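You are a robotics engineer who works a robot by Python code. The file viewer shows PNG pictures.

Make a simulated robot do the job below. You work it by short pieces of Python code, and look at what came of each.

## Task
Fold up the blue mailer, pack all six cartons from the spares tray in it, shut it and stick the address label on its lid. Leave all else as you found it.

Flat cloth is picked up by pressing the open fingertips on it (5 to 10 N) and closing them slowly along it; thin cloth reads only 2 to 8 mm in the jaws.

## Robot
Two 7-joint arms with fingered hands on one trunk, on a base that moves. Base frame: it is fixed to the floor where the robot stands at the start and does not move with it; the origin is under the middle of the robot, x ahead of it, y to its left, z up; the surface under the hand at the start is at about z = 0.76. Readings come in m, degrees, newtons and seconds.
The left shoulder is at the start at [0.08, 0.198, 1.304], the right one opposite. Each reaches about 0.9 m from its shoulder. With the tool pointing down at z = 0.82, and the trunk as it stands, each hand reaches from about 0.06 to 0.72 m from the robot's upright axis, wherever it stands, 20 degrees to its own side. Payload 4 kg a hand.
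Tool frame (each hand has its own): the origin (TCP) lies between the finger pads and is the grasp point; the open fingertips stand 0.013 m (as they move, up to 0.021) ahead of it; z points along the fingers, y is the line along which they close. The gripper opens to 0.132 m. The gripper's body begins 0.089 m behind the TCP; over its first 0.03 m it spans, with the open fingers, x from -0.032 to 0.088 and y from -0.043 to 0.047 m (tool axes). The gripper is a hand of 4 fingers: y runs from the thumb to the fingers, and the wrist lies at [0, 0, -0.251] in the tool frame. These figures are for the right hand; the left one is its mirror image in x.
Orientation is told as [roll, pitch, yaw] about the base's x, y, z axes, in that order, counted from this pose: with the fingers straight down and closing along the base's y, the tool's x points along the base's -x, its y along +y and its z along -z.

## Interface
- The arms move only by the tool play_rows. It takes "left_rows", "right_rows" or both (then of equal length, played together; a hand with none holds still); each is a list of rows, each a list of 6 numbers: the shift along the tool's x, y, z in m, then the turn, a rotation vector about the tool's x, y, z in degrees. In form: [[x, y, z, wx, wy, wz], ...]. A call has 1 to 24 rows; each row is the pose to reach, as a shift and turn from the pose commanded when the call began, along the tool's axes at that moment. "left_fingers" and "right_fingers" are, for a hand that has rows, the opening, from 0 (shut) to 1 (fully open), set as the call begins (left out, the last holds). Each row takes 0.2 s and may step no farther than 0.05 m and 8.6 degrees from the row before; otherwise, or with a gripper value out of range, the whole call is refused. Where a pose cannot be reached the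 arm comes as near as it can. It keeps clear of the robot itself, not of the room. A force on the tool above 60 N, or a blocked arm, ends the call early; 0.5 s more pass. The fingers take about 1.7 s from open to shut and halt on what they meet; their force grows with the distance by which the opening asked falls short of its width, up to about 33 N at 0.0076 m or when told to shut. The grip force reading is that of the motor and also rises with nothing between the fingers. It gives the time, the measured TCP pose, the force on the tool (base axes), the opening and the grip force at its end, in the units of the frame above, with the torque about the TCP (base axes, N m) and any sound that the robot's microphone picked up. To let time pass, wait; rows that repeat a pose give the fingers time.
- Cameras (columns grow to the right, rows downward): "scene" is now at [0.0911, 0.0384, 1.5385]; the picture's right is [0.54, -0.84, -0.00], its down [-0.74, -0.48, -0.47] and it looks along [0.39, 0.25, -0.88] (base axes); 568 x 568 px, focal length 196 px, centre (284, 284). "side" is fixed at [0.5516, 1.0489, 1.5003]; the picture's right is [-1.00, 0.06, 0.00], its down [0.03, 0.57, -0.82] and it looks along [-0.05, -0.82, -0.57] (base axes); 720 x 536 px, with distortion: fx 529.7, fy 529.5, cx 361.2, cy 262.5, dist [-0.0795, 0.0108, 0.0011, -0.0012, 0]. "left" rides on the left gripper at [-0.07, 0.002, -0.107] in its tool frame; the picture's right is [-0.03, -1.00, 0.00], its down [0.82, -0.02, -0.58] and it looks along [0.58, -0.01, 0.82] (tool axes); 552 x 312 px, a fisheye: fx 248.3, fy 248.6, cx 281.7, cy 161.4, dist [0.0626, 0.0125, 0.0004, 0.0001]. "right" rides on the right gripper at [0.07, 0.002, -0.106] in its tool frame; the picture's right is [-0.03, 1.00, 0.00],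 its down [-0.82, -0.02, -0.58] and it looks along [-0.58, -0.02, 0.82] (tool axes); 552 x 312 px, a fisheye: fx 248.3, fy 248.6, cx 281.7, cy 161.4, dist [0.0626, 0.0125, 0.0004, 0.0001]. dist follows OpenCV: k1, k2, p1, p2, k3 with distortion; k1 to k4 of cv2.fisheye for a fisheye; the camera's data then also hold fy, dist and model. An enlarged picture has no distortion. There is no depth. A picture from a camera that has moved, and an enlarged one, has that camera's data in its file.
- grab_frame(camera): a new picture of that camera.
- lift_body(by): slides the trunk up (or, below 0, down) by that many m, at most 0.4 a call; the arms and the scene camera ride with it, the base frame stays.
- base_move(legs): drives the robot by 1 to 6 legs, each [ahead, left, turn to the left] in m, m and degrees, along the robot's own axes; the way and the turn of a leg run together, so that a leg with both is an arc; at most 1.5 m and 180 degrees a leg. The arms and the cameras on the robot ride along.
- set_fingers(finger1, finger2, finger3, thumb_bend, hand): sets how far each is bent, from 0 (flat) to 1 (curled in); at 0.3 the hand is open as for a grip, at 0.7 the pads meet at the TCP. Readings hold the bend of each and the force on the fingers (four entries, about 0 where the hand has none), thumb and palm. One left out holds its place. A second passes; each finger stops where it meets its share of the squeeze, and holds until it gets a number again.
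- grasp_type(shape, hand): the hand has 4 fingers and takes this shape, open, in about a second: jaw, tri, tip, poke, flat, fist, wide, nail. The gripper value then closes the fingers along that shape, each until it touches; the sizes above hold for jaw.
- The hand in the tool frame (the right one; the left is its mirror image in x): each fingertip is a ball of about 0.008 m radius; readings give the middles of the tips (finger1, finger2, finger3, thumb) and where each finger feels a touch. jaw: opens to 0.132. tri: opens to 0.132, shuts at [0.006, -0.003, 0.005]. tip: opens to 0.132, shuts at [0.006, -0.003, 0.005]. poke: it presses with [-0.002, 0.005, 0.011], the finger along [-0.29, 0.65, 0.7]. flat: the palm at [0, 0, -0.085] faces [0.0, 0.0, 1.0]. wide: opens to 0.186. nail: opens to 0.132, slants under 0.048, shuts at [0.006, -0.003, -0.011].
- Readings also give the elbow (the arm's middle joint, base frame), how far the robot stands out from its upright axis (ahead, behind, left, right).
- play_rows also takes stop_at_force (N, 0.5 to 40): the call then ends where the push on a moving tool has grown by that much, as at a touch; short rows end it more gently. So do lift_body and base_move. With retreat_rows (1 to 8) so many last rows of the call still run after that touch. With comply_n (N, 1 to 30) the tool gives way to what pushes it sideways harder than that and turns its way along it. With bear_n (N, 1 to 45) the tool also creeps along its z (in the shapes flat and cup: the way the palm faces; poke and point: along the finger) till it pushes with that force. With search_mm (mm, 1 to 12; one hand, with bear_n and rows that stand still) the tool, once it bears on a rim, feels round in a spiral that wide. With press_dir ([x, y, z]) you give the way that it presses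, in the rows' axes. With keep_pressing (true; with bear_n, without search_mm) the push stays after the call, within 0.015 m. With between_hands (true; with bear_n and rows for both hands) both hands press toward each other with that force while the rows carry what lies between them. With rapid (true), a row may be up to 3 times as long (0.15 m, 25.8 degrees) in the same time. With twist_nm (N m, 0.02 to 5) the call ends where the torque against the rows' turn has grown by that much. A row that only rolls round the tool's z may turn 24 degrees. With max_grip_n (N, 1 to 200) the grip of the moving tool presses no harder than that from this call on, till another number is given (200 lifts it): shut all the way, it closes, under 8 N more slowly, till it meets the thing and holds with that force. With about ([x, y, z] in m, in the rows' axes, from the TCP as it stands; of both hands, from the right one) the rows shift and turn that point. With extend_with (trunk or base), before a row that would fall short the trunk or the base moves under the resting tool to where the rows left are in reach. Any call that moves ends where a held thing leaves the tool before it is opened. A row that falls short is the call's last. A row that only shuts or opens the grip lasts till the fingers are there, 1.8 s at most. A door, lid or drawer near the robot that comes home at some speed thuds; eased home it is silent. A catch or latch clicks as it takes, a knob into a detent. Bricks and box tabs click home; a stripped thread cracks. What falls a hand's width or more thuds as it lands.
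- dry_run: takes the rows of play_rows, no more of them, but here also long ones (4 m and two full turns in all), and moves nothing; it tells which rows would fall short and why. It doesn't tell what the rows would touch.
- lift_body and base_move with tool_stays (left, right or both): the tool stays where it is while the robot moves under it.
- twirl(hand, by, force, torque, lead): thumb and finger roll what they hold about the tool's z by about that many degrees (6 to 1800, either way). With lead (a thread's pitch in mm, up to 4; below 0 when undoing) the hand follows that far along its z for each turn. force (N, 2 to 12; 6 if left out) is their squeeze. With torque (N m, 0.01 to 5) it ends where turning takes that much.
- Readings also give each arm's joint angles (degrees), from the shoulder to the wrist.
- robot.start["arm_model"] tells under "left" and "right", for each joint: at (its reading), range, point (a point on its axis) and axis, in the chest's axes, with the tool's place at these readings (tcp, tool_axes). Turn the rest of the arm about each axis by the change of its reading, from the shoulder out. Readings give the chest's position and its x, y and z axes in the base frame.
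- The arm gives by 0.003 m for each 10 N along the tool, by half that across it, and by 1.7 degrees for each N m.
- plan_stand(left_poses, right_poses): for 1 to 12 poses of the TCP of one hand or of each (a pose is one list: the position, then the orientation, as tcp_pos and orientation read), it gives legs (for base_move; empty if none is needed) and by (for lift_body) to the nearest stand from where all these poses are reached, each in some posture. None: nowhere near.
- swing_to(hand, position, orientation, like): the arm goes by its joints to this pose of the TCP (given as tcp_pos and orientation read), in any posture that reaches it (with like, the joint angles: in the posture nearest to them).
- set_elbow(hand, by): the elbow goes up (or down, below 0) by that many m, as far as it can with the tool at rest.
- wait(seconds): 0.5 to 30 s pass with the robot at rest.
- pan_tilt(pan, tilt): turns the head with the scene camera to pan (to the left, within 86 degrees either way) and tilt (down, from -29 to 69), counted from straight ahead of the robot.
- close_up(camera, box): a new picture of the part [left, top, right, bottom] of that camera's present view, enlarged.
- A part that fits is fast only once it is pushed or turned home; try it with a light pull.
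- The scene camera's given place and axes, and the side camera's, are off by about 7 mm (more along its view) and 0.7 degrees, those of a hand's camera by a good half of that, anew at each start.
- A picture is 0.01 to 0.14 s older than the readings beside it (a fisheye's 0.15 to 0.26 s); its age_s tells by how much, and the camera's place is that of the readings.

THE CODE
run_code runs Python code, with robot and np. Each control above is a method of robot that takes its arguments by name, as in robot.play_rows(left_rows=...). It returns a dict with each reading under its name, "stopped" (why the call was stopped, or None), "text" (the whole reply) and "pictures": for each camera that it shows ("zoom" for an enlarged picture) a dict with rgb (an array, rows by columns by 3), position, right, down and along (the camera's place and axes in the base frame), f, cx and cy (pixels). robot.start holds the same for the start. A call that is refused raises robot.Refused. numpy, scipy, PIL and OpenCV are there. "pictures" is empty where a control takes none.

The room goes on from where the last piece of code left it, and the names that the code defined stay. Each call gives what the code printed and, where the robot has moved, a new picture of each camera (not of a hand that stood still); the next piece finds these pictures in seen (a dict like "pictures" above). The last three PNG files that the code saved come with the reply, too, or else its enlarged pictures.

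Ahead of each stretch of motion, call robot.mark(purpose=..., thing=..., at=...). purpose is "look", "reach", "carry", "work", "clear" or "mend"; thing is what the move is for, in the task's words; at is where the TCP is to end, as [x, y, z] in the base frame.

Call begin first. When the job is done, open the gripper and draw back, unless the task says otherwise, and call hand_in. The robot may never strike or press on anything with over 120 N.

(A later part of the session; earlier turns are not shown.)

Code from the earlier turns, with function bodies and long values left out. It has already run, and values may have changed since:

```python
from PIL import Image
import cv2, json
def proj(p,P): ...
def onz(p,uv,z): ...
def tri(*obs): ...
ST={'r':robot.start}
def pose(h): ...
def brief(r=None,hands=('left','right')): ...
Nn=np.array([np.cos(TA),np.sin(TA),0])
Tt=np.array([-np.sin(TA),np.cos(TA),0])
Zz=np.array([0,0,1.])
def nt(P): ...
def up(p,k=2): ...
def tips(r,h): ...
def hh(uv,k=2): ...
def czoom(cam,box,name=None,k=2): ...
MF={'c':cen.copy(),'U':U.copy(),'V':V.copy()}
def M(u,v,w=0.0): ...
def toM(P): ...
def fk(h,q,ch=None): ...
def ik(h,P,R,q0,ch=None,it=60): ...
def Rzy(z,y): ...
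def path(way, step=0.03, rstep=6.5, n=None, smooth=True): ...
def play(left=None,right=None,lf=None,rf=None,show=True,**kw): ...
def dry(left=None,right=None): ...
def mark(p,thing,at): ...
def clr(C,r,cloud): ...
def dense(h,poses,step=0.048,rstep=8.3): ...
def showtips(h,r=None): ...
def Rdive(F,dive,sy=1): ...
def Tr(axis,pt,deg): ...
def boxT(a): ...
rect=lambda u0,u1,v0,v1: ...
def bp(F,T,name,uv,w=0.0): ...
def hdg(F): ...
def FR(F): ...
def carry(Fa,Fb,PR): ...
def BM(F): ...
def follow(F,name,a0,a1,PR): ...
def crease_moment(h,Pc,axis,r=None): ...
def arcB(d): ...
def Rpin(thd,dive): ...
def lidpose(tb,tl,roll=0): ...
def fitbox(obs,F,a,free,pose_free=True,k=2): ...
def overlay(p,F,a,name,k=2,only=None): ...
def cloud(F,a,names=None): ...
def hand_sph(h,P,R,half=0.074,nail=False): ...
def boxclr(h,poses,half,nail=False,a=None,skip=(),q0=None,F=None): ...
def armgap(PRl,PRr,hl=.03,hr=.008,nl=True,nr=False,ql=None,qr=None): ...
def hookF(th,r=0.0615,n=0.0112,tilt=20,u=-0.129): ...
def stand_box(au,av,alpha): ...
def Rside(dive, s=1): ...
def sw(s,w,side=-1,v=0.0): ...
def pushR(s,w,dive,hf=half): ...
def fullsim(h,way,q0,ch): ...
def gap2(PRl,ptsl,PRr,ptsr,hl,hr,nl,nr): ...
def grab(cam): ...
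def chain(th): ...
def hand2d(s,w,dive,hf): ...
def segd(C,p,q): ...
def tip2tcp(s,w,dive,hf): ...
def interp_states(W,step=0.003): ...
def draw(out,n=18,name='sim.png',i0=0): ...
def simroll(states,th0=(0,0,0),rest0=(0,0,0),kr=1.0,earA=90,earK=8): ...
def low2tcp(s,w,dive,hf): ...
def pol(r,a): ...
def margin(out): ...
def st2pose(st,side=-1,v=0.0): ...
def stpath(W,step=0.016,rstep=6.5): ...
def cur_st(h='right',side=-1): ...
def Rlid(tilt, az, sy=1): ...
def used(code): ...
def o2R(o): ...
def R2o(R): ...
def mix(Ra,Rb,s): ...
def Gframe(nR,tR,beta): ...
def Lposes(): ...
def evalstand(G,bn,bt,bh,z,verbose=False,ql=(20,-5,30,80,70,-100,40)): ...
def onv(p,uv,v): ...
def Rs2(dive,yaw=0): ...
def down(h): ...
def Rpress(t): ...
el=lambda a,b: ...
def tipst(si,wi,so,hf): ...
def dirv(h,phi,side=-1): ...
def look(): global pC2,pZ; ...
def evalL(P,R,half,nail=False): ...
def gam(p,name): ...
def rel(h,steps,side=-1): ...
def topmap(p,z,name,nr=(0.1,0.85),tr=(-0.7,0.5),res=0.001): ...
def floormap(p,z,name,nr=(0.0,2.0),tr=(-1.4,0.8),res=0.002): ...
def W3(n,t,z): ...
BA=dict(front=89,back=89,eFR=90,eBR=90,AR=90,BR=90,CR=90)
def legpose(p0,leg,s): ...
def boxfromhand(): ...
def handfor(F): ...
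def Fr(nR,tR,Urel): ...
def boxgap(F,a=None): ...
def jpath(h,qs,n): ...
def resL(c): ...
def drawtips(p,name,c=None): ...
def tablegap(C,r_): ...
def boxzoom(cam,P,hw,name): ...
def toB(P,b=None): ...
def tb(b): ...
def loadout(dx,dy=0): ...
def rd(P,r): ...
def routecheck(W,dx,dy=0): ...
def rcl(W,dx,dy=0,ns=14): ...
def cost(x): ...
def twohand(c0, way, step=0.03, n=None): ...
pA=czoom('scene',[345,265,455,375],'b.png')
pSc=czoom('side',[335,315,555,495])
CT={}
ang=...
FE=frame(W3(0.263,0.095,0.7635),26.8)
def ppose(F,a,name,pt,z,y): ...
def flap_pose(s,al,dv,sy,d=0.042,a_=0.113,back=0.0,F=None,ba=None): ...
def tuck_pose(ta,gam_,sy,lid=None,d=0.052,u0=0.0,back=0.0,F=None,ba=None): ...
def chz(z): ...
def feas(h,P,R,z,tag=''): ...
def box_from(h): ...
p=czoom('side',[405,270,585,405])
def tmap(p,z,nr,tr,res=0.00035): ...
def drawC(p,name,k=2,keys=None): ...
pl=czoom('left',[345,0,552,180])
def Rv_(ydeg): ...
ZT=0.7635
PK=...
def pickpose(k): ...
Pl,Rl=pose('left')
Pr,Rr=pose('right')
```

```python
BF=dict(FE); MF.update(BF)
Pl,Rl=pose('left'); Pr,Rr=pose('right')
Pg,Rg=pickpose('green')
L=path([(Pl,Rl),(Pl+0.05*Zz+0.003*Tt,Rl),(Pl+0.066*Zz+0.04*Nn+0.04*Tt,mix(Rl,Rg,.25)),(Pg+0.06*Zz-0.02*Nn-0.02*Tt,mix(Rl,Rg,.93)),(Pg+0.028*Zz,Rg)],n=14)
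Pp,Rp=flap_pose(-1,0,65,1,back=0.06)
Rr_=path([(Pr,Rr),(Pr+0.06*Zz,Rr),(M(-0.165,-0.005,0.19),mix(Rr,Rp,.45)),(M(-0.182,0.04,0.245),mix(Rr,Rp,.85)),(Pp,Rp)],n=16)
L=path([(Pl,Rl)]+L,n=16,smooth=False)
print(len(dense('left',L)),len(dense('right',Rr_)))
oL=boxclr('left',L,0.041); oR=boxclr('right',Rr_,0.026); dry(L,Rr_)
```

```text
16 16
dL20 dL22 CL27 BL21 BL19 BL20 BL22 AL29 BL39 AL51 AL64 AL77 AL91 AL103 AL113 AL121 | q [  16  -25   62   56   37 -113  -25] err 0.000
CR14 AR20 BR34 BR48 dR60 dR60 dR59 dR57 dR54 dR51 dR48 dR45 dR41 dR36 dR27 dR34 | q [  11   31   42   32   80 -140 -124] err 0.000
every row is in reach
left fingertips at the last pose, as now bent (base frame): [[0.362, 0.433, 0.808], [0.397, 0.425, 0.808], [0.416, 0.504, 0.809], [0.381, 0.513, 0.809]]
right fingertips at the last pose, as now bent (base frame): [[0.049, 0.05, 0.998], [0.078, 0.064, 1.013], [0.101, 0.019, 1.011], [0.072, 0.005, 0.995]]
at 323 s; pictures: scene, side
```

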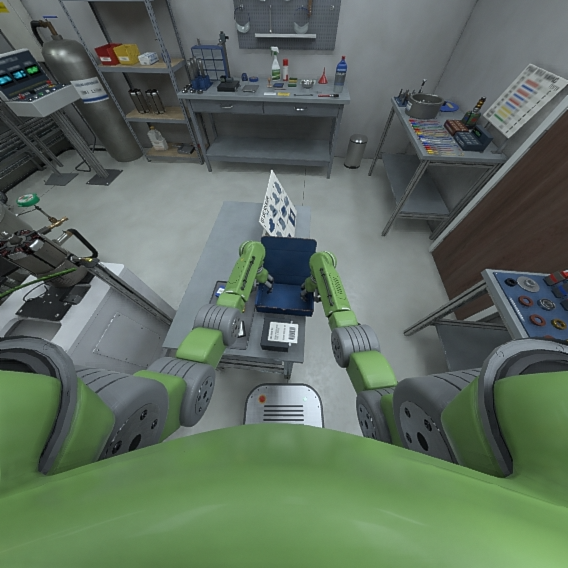

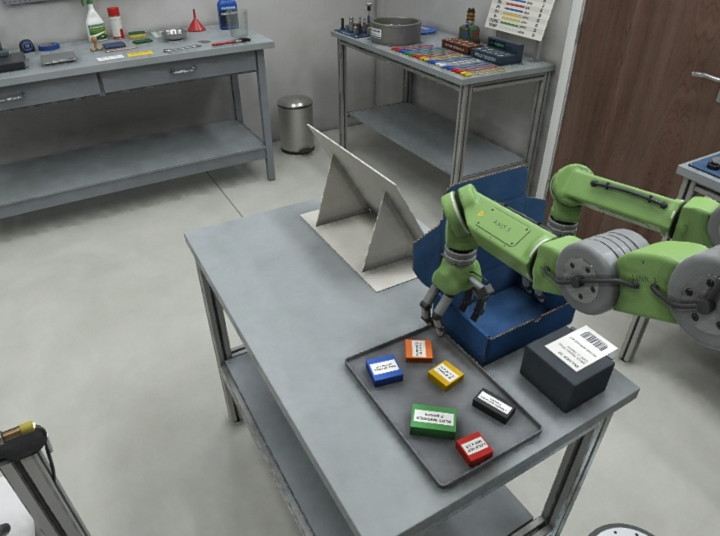

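```python
mark('reach','green carton',Pg)
r=play(left=L,right=Rr_)
pl=czoom('left',[176,60,376,260]); drawC(pl,'a.png')
p2=czoom('scene',[235,225,345,335]); overlay(p2,BF,BA,'b.png',only=['base','front','back','lid','tuck','dL','dR','AL','AR'])
p3=czoom('side',[400,150,640,390]); overlay(p3,BF,BA,'c.png',only=['base','front','back','lid','tuck','dL','dR','AL','AR'])
```

```text
t 326.7 stopped: None | base [-0.096, 0.6703, -57.6] chest z 1.3514
  left [0.3906, 0.4697, 0.8142] [-0.3, -0.2, 166.8] F [0.1, -0.3, 0.7] open 0.0662 grip 0.2 ff [0.0, 0.0, 0.0, 0.0, 0.0, 0.0] elbow [0.1587, 0.6755, 1.0871] q [16.5, -26.2, 62.7, 56.5, 37.4, -113.8, -24.7]
  right [0.0733, 0.0329, 1.0071] [4.2, -24.9, 25.2] F [0.4, 0.2, 0.2] open 0.0363 grip 0.0 ff [0.0, 0.0, 0.0, 0.0, 0.0, 0.1] elbow [-0.1234, 0.2593, 1.1945] q [11.5, 30.2, 44.0, 30.3, 80.1, -140.2, -123.5]
  TEXT: left joints allow a turn about the tool's z of: [150.0, -200.0] | right joints allow a turn about the tool's z of: [310.0, -60.0] | stops so far: 4
at 327 s; pictures: scene, right, left, side, a.png, b.png, c.png
```

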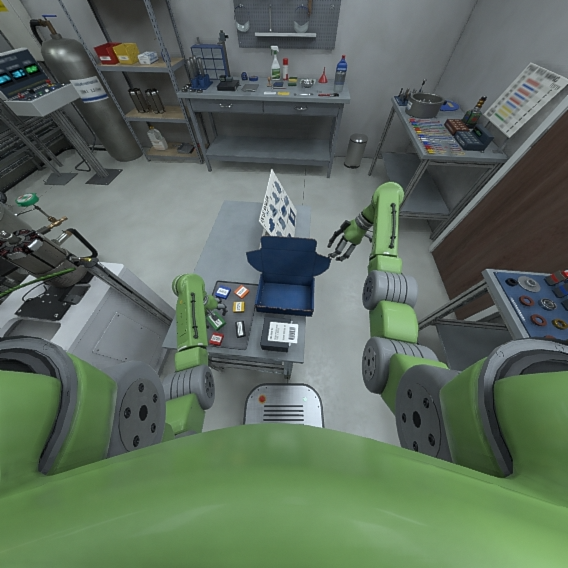

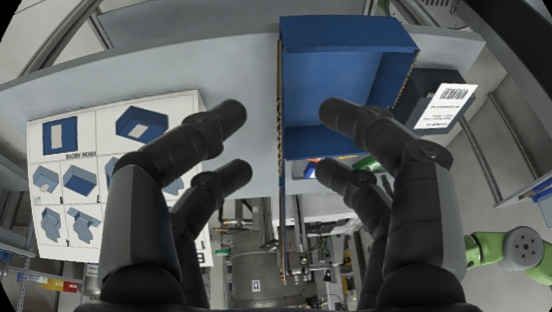

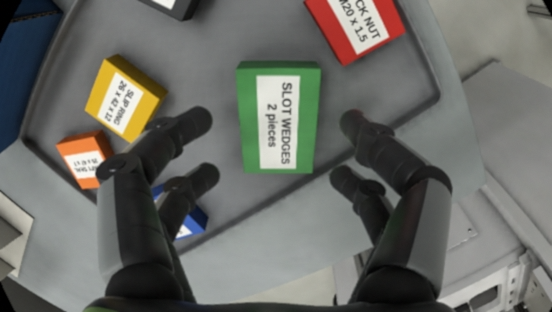

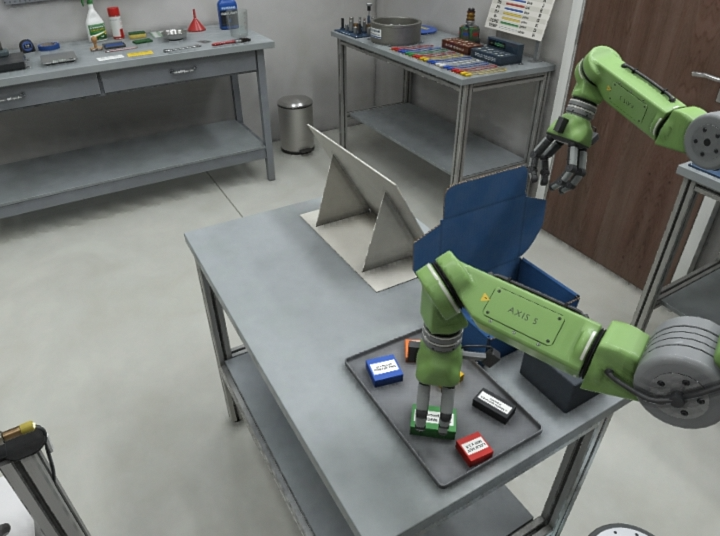

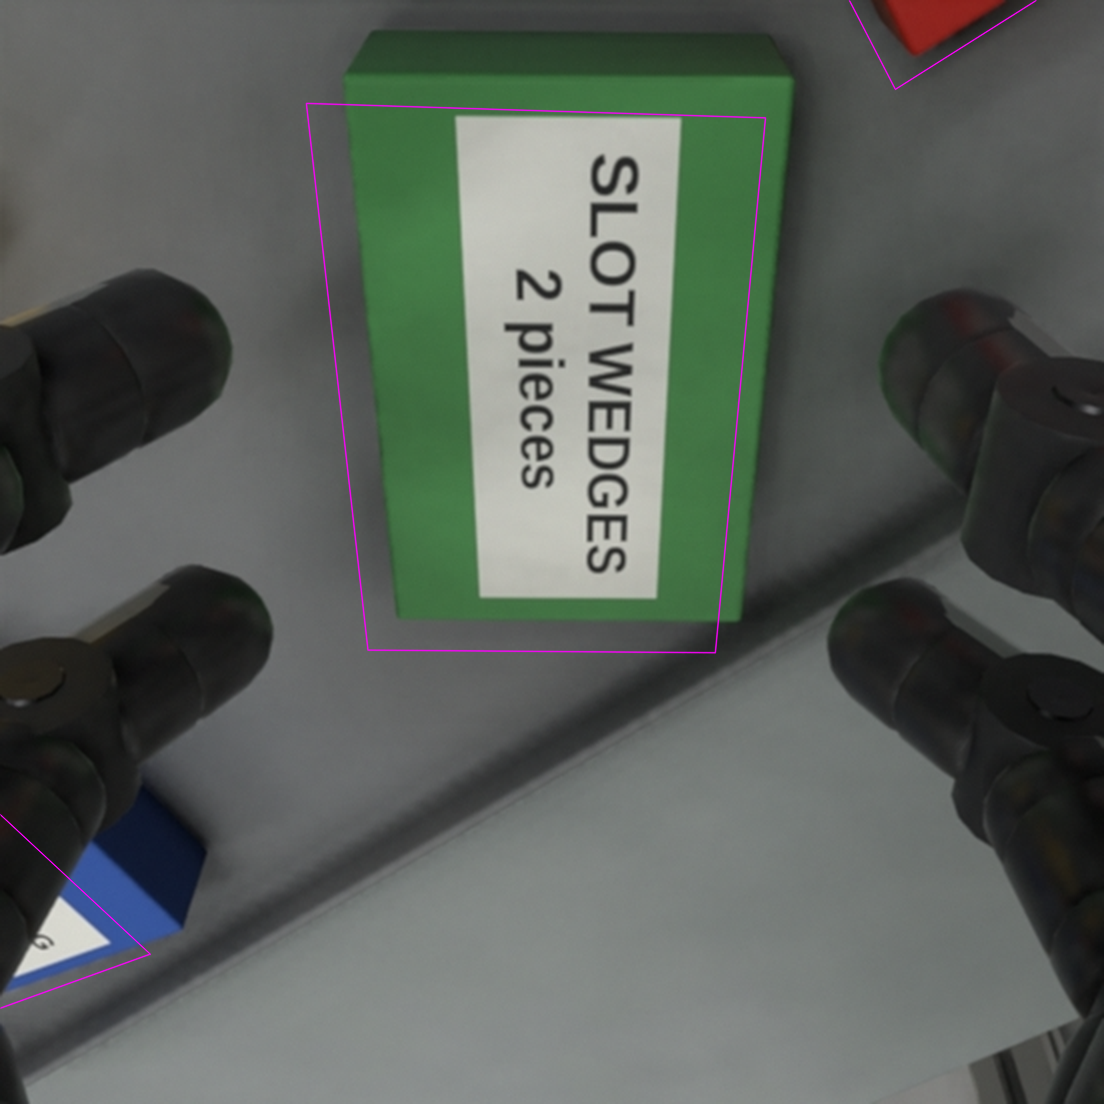

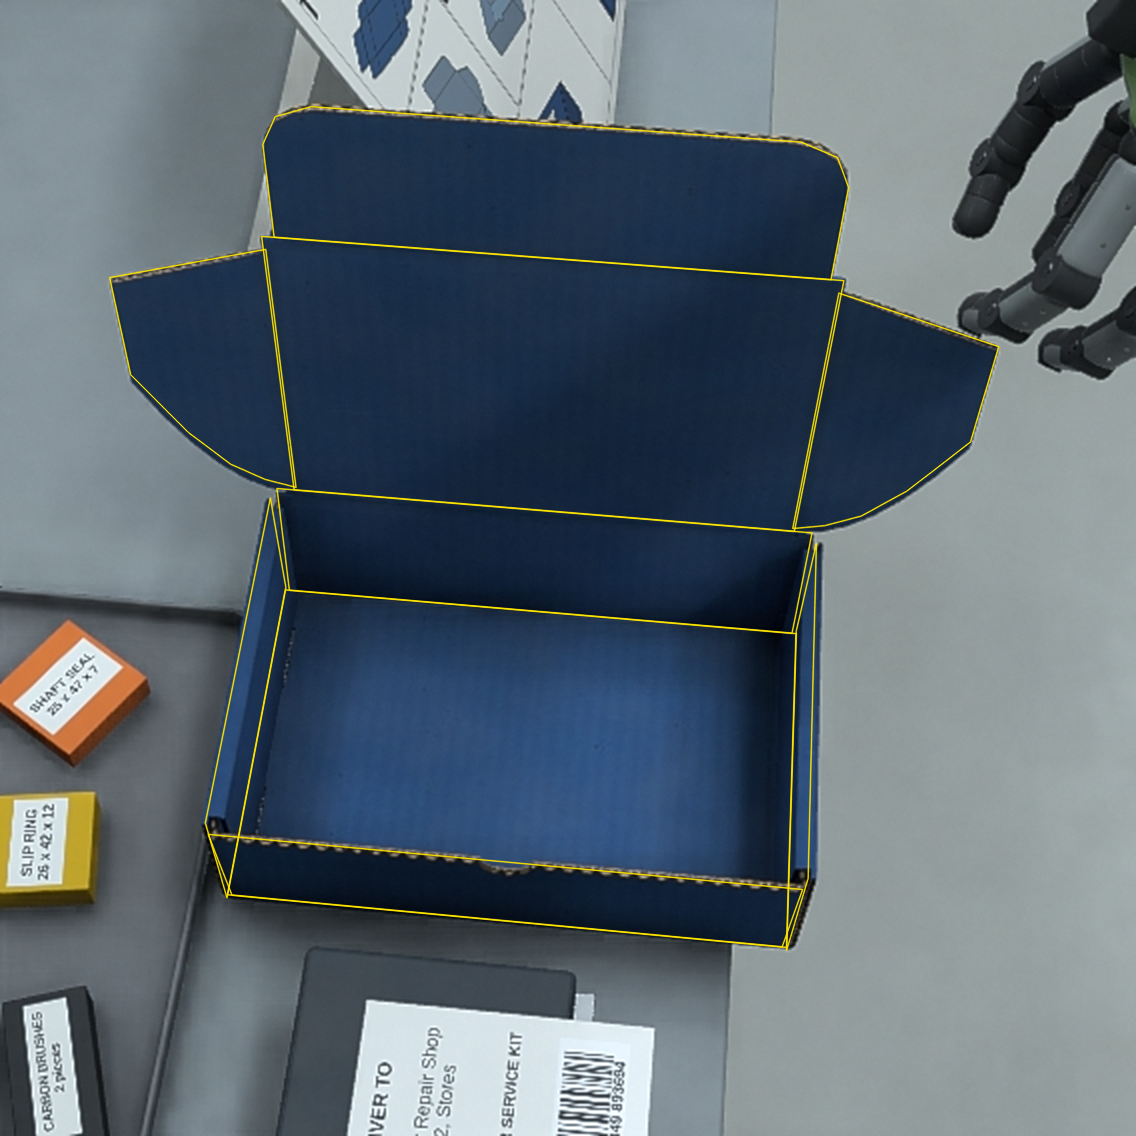

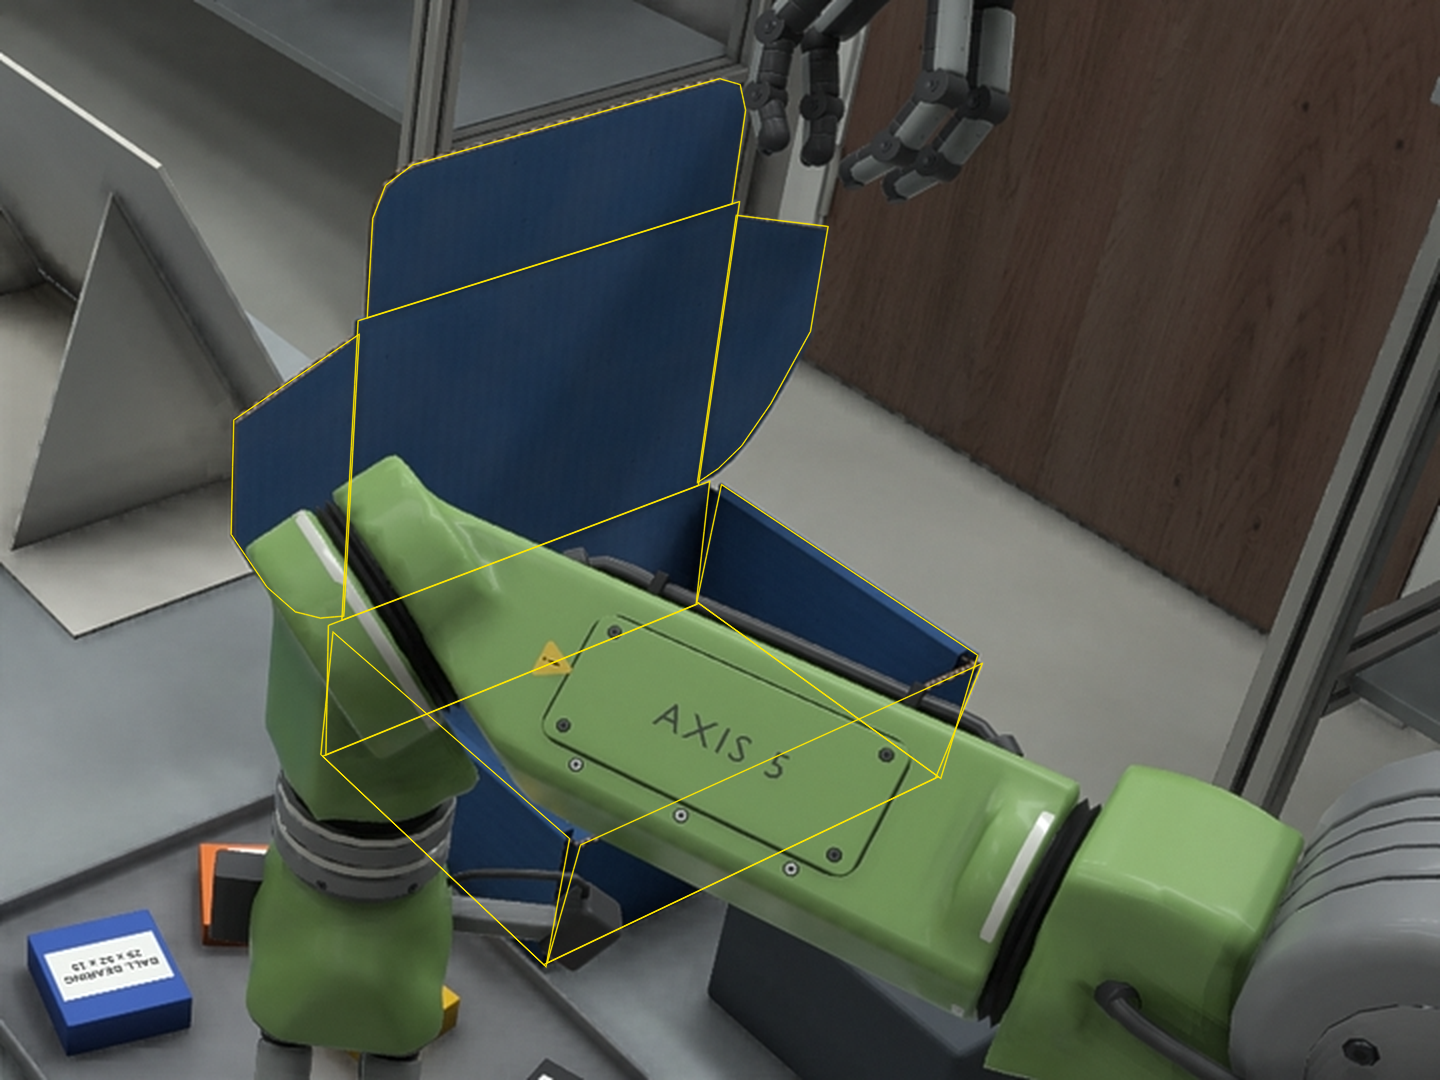

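```python
gc=[hh(x) for x in [(345,75),(795,77),(741,621),(397,617)]]
for z in (0.782,0.786,0.79):
    X=onz(pl,gc,z); print(z,np.round([X.mean(0)@Nn,X.mean(0)@Tt],4),np.round([np.linalg.norm(X[i]-X[(i+1)%4]) for i in range(4)],4))
im=np.ascontiguousarray(np.array(up(pl,2)))
def drawtips(p,h,name,k=2,im=None):
    im=np.ascontiguousarray(np.array(up(p,k))) if im is None else im
    for T_ in tips(ST['r'],h):
        uv=(proj(p,T_)[0]+.5)*k-.5; rr=0.008*p['f']*k/((T_-p['position'])@p['along']); cv2.circle(im,(int(uv[0]),int(uv[1])),int(rr),(255,255,0),1,cv2.LINE_AA)
    Image.fromarray(im).save(name)
drawtips(pl,'left','a.png')
p3=czoom('side',[395,370,495,470]); drawC(p3,'b.png'); drawtips(p3,'left','b.png',im=np.array(Image.open('b.png')))
p2=czoom('scene',[195,280,265,350]); drawC(p2,'c.png'); drawtips(p2,'left','c.png',im=np.array(Image.open('c.png')))
```

```text
0.782 [0.5586 0.248 ] [0.0496 0.0758 0.0499 0.0751]
0.786 [0.5571 0.2493] [0.0482 0.0737 0.0485 0.073 ]
0.79 [0.5555 0.2506] [0.0468 0.0716 0.0471 0.0709]
at 327 s; pictures: a.png, b.png, c.png
```

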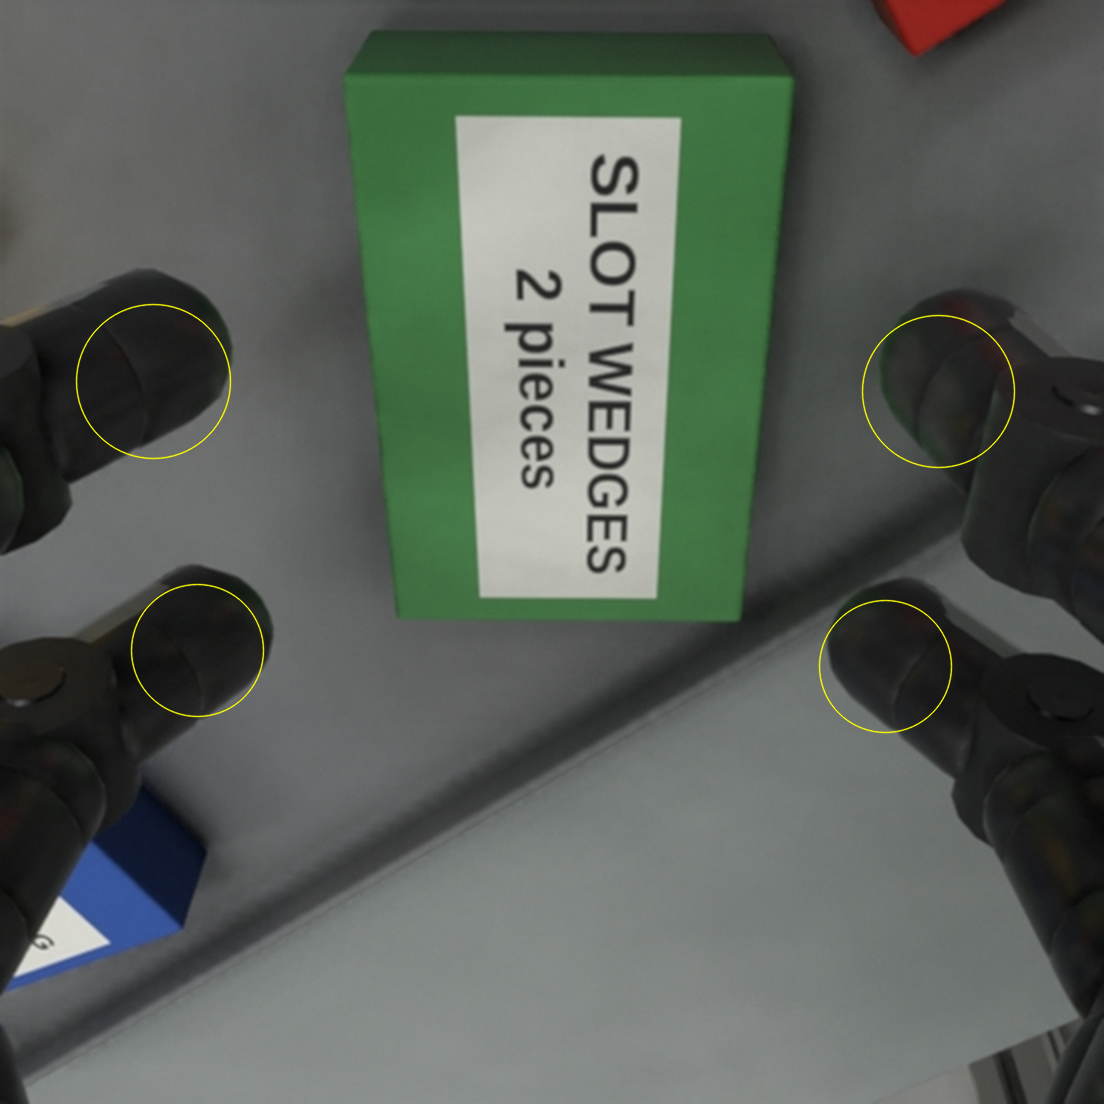

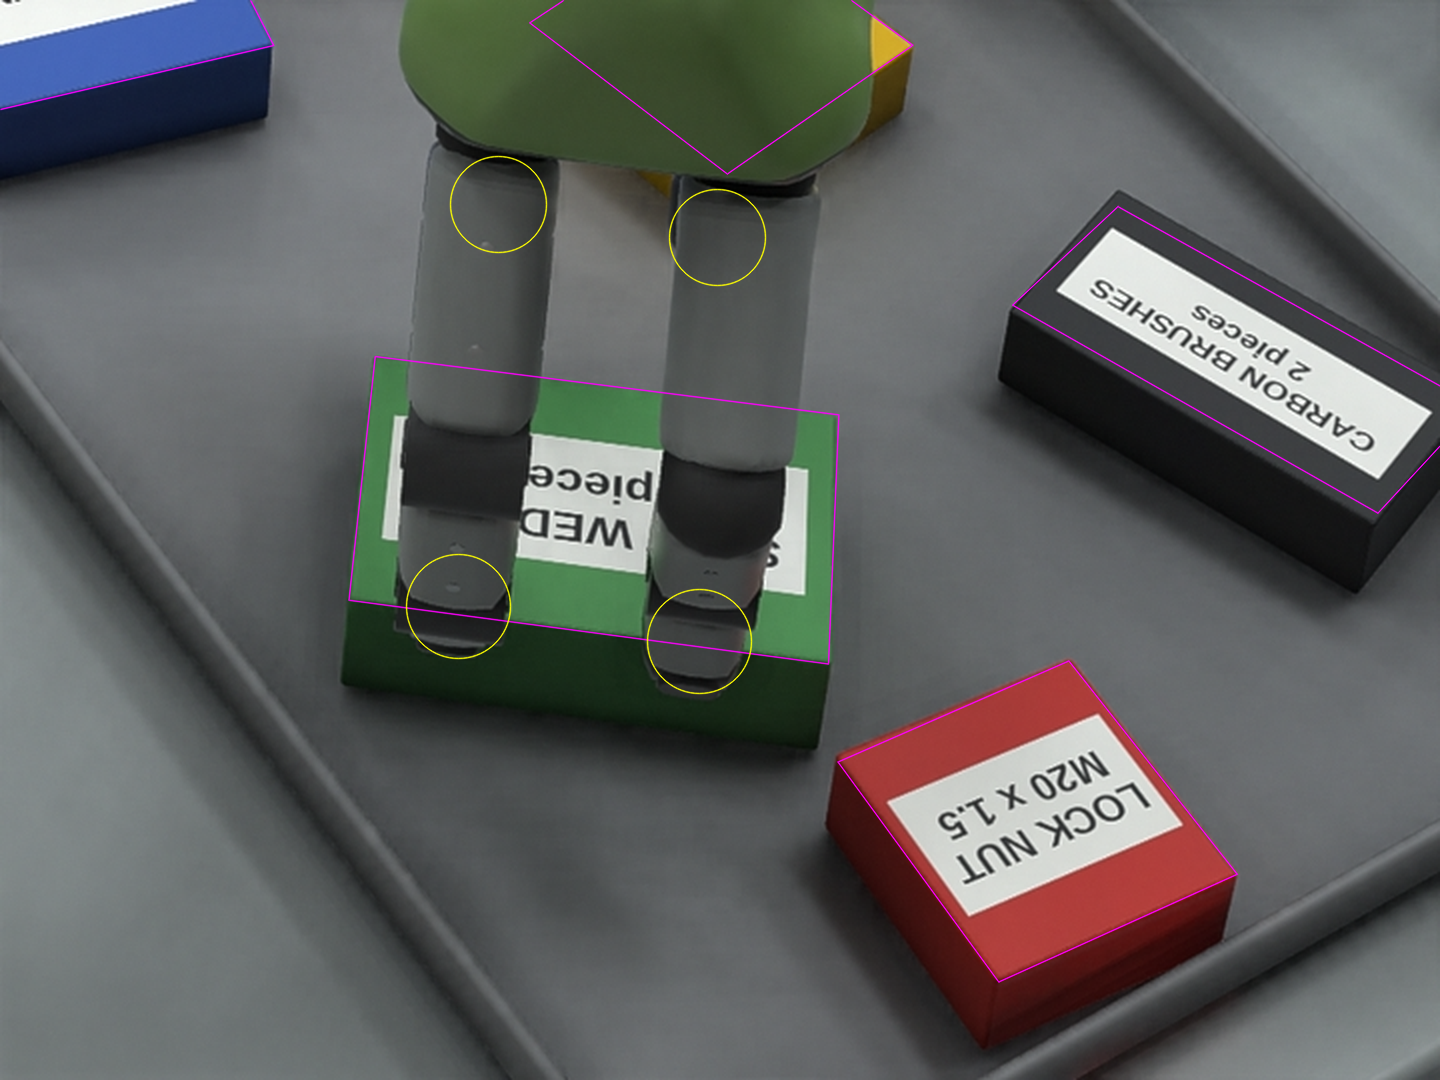

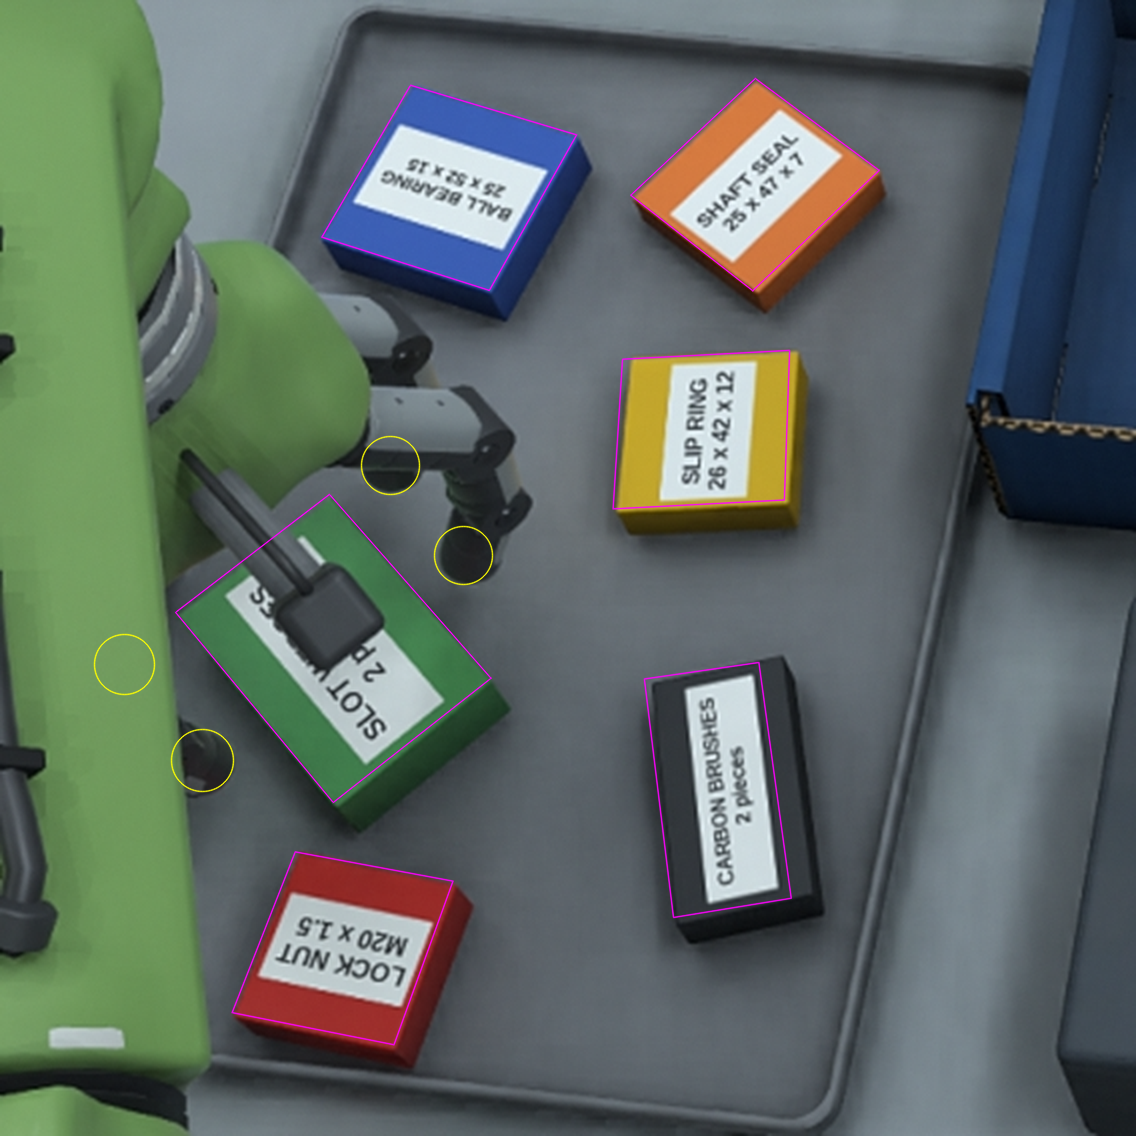

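```python
for a_,b_ in [((817,748),(358,832)),((987,1047),(228+5,1030))][:1]:
    X,e=tri((p3,hh(a_)),(p2,hh(b_))); print('floor',nt(X),e)
X=np.array([tri((p3,hh(a_)),(p2,hh(b_)))[0] for a_,b_ in [((1118,190),(783,657)),((1013,308),(652,681)),((1378,517),(678,917))]]); X=np.r_[X,[X[0]+X[2]-X[1]]]
e1=X[2]-X[1]; e2=X[0]-X[1]; CT['black']=dict(c=X.mean(0),X=X,l1=np.linalg.norm(e1),l2=np.linalg.norm(e2),a1=ang(e1),a2=ang(e2)); print(nt(X.mean(0)),CT['black']['l1'],CT['black']['l2'],ang(e1),ang(e2))
P,R=pose('left'); Pg,Rg=pickpose('green')
r=play(left=[(Pg+0.012*Zz,Rg),(Pg+0.002*Zz,Rg),(Pg,Rg)],show=False)
P,R=pose('left'); r=play(left=[(P,R)],lf=0.0,max_grip_n=12); showtips('left'); print(nt(P-Pg))
```

```text
floor [0.545 0.287 0.765] [np.float64(0.0004801346527338652), np.float64(0.0004801346527338102)]
[0.443 0.269 0.782] 0.06693957693266521 0.03519780515584505 109.24227635562482 -161.44402955594603
t 329.2 stopped: None | base [-0.096, 0.6703, -57.6] chest z 1.3507
  left [0.3883, 0.4671, 0.7834] [0.0, 0.2, 166.7] F [0.6, 1.0, 0.3] open 0.0458 grip 12.1 ff [5.8, 5.3, 5.2, 0.1, 5.9, 0.0] elbow [0.1582, 0.6732, 1.0779] q [16.0, -24.0, 57.8, 55.1, 34.1, -107.3, -27.5]
  right [0.0733, 0.0327, 1.008] [4.0, -24.8, 25.2] F [0.5, -0.5, 0.5] open 0.0363 grip 0.1 ff [0.0, 0.0, 0.1, 0.0, 0.1, 0.0] elbow [-0.1255, 0.2593, 1.1936] q [11.4, 30.0, 44.0, 30.7, 79.6, -139.8, -123.6]
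  TEXT: left joints allow a turn about the tool's z of: [150.0, -200.0] | stops so far: 4
  tips [[0.2604, -0.1351, 0.0146], [0.2876, -0.1108, 0.0152], [0.3272, -0.1585, 0.0147], [0.2995, -0.1807, 0.0152]] F(uvw) [ 1.  -0.6  0.3] ff [5.8, 5.3, 5.2, 0.1, 5.9, 0.0]
  touch [[-0.0182, 0.0259, 0.0048], [0.0175, 0.0252, 0.0051], [0.018, -0.0246, 0.0051], [-0.0181, -0.0244, 0.0043]]
[-0.001 -0.002 -0.001]
at 329 s; pictures: scene, left, side
```

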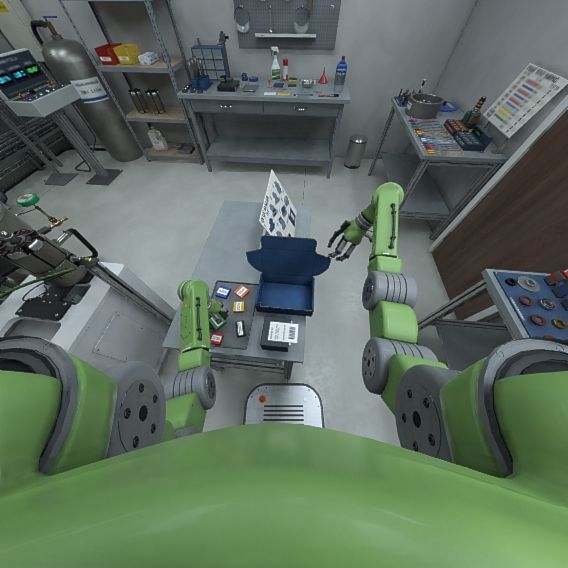

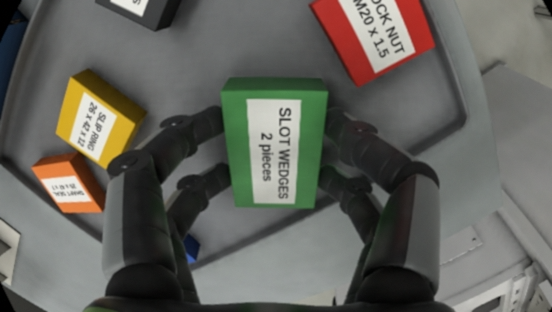

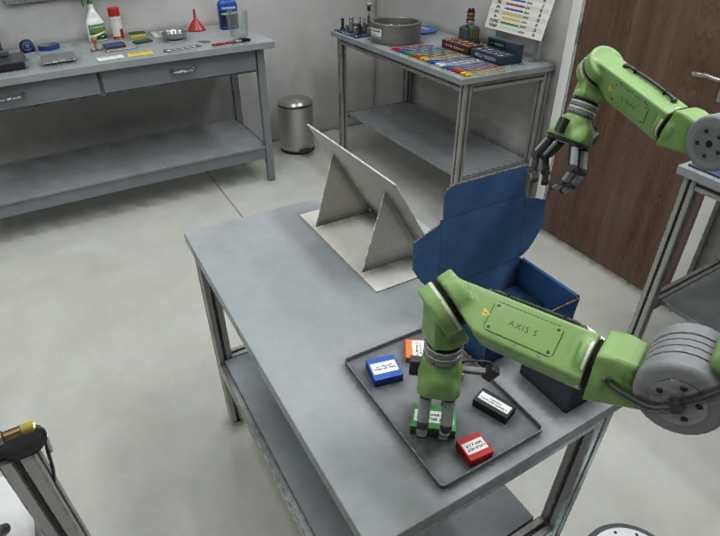

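```python
ZT=0.764; HC={'green':0.022,'blue':0.019,'orange':0.014,'yellow':0.0176,'black':0.019,'red':0.018}
DIM={'green':(0.0755,0.05),'blue':(0.055,0.055),'orange':(0.052,0.052),'yellow':(0.047,0.047),'black':(0.067,0.034),'red':(0.043,0.043)}
def carry_rows(k,ydeg=270,v=0.0,du=0.0):
    P,R=pose('left'); dz=P[2]-ZT; u=PK[k][2]+du; below=HC[PK[k][3]] if PK[k][3] else 0
    Re=Rzy(-Zz,(1 if ydeg==270 else -1)*MF['V']); Pe=M(u,v,below+dz+0.0005); wt=0.0755+0.02+dz
    m=toM(P); mid=M(0.165 if u>0.05 else 0.15,v+0.45*(m[1]-v)*min(1,0.2/max(m[0]-u,0.05)),wt)
    way=[(P,R),(P+0.03*Zz+0.03*(mid-P)*[1,1,0],mix(R,Re,0.05))]
    if m[0]>0.25: way.append((0.5*(P+mid)*[1,1,0]+(0.7635+wt-0.012)*Zz,mix(R,Re,0.45)))
    way+=[(mid,mix(R,Re,0.85)),(M(u+0.012,v,wt+0.002),Re),(M(u,v,wt-0.03),Re),(Pe+0.014*Zz,Re)]
    ps=path(way,step=0.036,rstep=7.5)+[(Pe+0.004*Zz,Re),(Pe,Re)]
    ps=dense('left',ps); lx,ly=DIM[k]; cl=np.concatenate(list(cloud(MF,BA).values()))
    pts=np.array([[x,y,dz] for x in np.linspace(-lx/2,lx/2,6) for y in np.linspace(-ly/2,ly/2,6)])
    cl2=np.concatenate([c_ for n_,c_ in cloud(MF,BA).items() if n_!='base'])
    print('carton',[int(1000*clr(p_+pts@R_.T,np.zeros(len(pts)),cl2)) for p_,R_ in ps]); o=boxclr('left',ps,ly/2+0.008,skip=('base',))
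    Pr,Rr=pose('right'); ptsr=fk('right',ST['r']['right_joint angles'])[2]
    print('arms gap',round(min(gap2(pr,x[2],(Pr,Rr),ptsr,0.04,0.026,False,False) for pr,x in zip(ps,o)),3),'rows',len(ps))
    return ps
ps=carry_rows('green'); dry(ps)
mark('carry','green carton',ps[-1][0]); r=play(left=ps); showtips('left')
```

```text
carton [134, 110, 76, 47, 26, 20, 21, 22, 35, 62, 64, 60, 57, 56, 56]
AL117 AL103 AL80 AL58 BL40 AL28 BL28 BL29 lid45 lid38 lid36 lid34 front31 front30 front29 | q [-24  21  36  21  28 -93  46] err 0.000
arms gap 0.097 rows 15
every row is in reach
left fingertips at the last pose, as now bent (base frame): [[0.189, 0.169, 0.779], [0.221, 0.185, 0.779], [0.193, 0.239, 0.779], [0.161, 0.223, 0.779]]
t 333.4 stopped: None | base [-0.096, 0.6703, -57.6] chest z 1.3476
  left [0.1911, 0.2056, 0.7855] [-0.1, -0.1, -152.9] F [-0.1, -0.4, -0.4] open 0.0448 grip 12.2 ff [10.1, 10.1, 10.1, 0.0, 10.3, 0.0] elbow [0.1446, 0.4969, 1.1308] q [-24.0, 18.1, 40.6, 20.3, 28.5, -94.4, 46.9]
  right [0.0735, 0.0322, 1.0071] [4.0, -24.8, 25.2] F [0.7, 0.7, -0.4] open 0.0363 grip 0.1 ff [0.0, 0.0, 0.0, 0.0, 0.0, 0.0] elbow [-0.1249, 0.2602, 1.1928] q [11.5, 29.8, 44.9, 30.4, 80.2, -140.5, -122.9]
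  TEXT: left joints allow a turn about the tool's z of: [220.0, -130.0] | stops so far: 4
  tips [[-0.0179, 0.0284, 0.0168], [0.0183, 0.0276, 0.0173], [0.0178, -0.0327, 0.0167], [-0.0177, -0.0316, 0.0175]] F(uvw) [-0.3  0.3 -0.4] ff [10.1, 10.1, 10.1, 0.0, 10.3, 0.0]
  touch [[-0.0178, 0.0257, 0.0049], [0.0172, 0.0251, 0.0053], [0.018, -0.0248, 0.005], [-0.018, -0.0238, 0.0053]]
at 333 s; pictures: scene, left, side
```

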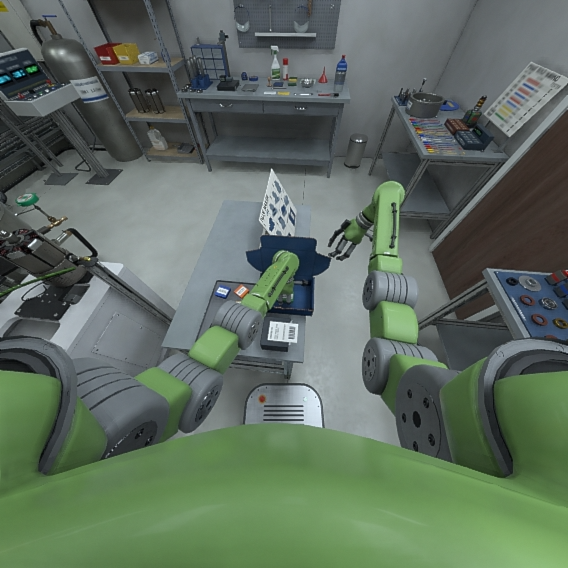

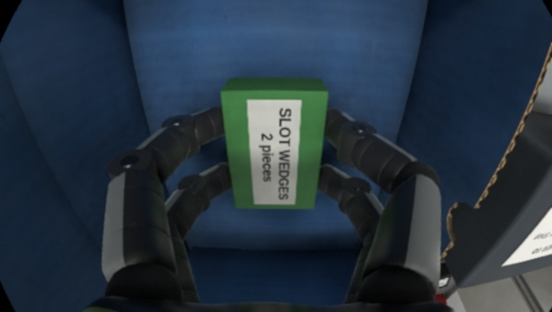

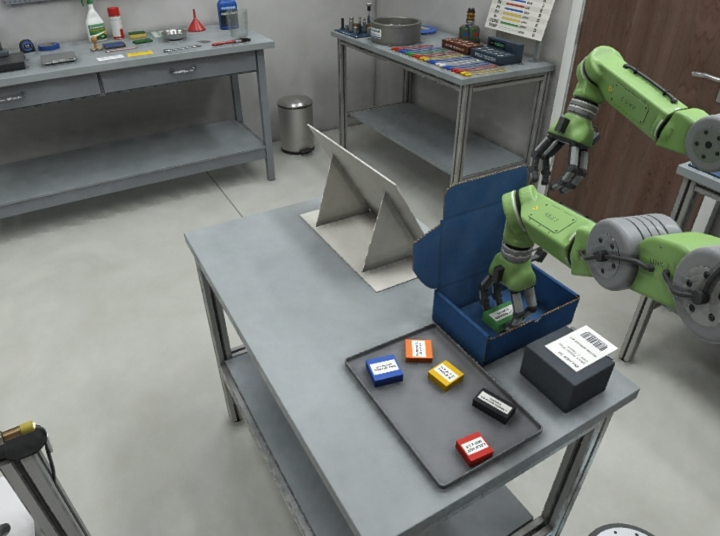

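```python
def fetch(k,margin=0.008,off=(0,0),dzrel=-0.002,go=True):
    P,R=pose('left'); op=DIM[k][1]+2*margin; Pg,Rg=pickpose(k); Pg=Pg+off[0]*Nn+off[1]*Tt; m=toM(P); g=toM(Pg); wt=0.0755+0.03
    mid=M(max(0.15,m[0]+0.07),m[1]+0.4*(g[1]-m[1])*min(1,0.2/max(g[0]-m[0],0.05)),wt)
    way=[(P,R),(M(m[0],m[1],wt-0.03),R),(M(m[0]+0.02,m[1]-0.003,wt),mix(R,Rg,0.05)),(mid,mix(R,Rg,0.35)),(Pg+0.065*Zz+0.12*(mid-Pg)*[1,1,0],mix(R,Rg,0.95)),(Pg+0.018*Zz,Rg)]
    ps=dense('left',path(way,step=0.038,rstep=7.8)+[(Pg+0.004*Zz,Rg),(Pg,Rg)])
    o=boxclr('left',ps,op/2+0.008,skip=('base',)); print('rows',len(ps))
    if not go: return ps
    mark('clear','carton in the mailer',M(m[0],m[1],wt)); r=play(left=[(P+dzrel*Zz,R)],lf=max(op,ST['r']['left_opening']+0.018)/0.186,show=False)
    print('released',r['left_opening'],r['left_finger forces'],r['stopped'],r['time_s'])
    if max(r['left_finger forces'])>1.0 or r['stopped']: brief(r); return None
    mark('reach',k+' carton',Pg); r=play(left=ps,show=False)
    print('at pick',nt(pose('left')[0]-Pg),r['left_wrist_force'],r['left_finger forces'],r['stopped'],r['time_s'])
    return r
def grip():
    P,R=pose('left'); r=play(left=[(P,R)],lf=0.0,max_grip_n=12); print(r['left_touch']); return r
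r=fetch('blue')
if r and not r['stopped'] and max(r['left_finger forces'])<1: grip()
```

```text
front29 front36 front38 CL29 BL18 BL18 dL37 dL46 dL70 dL90 dL105 AL103 AL101 | q [ 11  18  37  26  29 -96   0] err 0.000
rows 13
released 0.0484 [0.8, 0.7, 0.4, 0.0, 0.6, 0.1] None 334.0
at pick [-0.001 -0.002 -0.001] [0.8, -0.7, 0.1] [0.1, 0.0, 0.0, 0.1, 0.1, 0.1] None 337.6
t 338.9 stopped: None | base [-0.096, 0.6703, -57.6] chest z 1.342
  left [0.4612, 0.3412, 0.7797] [0.0, 0.2, -166.0] F [0.4, 0.2, -0.5] open 0.0518 grip 11.7 ff [8.5, 8.5, 8.7, 0.0, 8.7, 0.0] elbow [0.2577, 0.5601, 1.1176] q [10.7, 15.7, 40.6, 24.5, 29.1, -96.4, 0.0]
  right [0.0736, 0.032, 1.0067] [4.0, -24.8, 25.2] F [-0.4, -0.7, -0.7] open 0.0363 grip 0.0 ff [0.0, 0.1, 0.0, 0.0, 0.0, 0.0] elbow [-0.1262, 0.2577, 1.1891] q [11.5, 29.8, 45.8, 30.0, 80.8, -141.2, -122.2]
  TEXT: left joints allow a turn about the tool's z of: [170.0, -170.0] | stops so far: 4
[[-0.0172, 0.0271, 0.0046], [0.0179, 0.0259, 0.0055], [0.0185, -0.029, 0.0047], [-0.0169, -0.0287, 0.0044]]
at 339 s; pictures: scene, left, side
```

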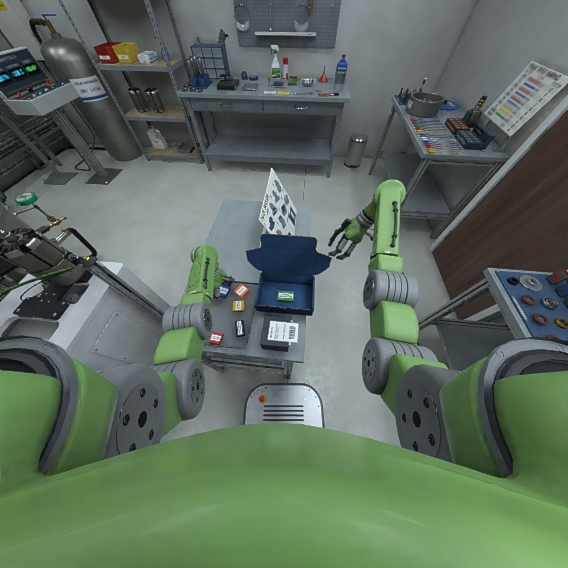

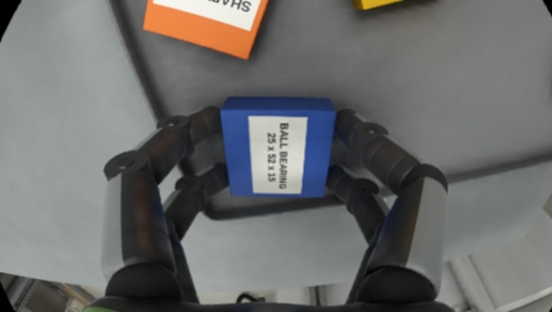

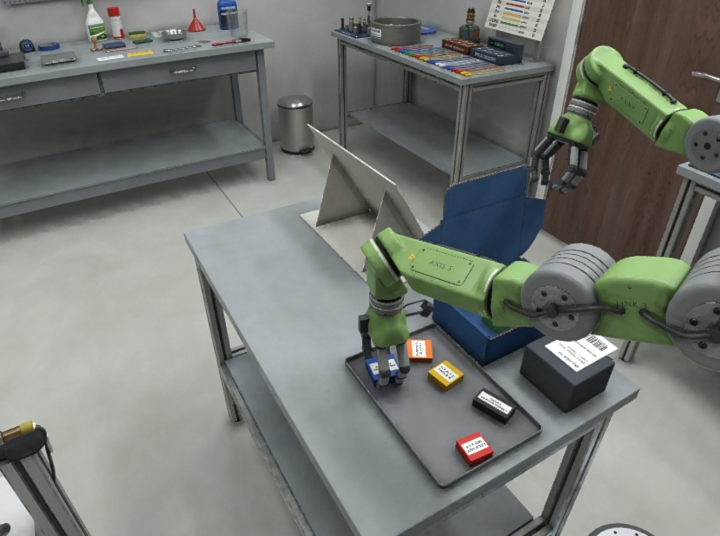

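```python
p2=czoom('scene',[245,255,330,340]); overlay(p2,BF,BA,'b.png',only=['base','front','back','AL','AR'])
ps=carry_rows('blue'); dry(ps)
```

```text
carton [139, 116, 82, 52, 25, 21, 21, 44, 62, 62, 45, 25, 15, 15, 15, 15]
dL98 dL78 dL50 dL38 BL31 BL23 CL25 lid36 lid36 lid36 lid36 BR31 CR16 CR15 BR15 CR15 | q [-32  33  27  14  26 -88  52] err 0.000
arms gap 0.053 rows 16
every row is in reach
left fingertips at the last pose, as now bent (base frame): [[0.123, 0.131, 0.776], [0.155, 0.148, 0.776], [0.125, 0.207, 0.775], [0.093, 0.191, 0.776]]
at 339 s; pictures: scene, side, b.png
```

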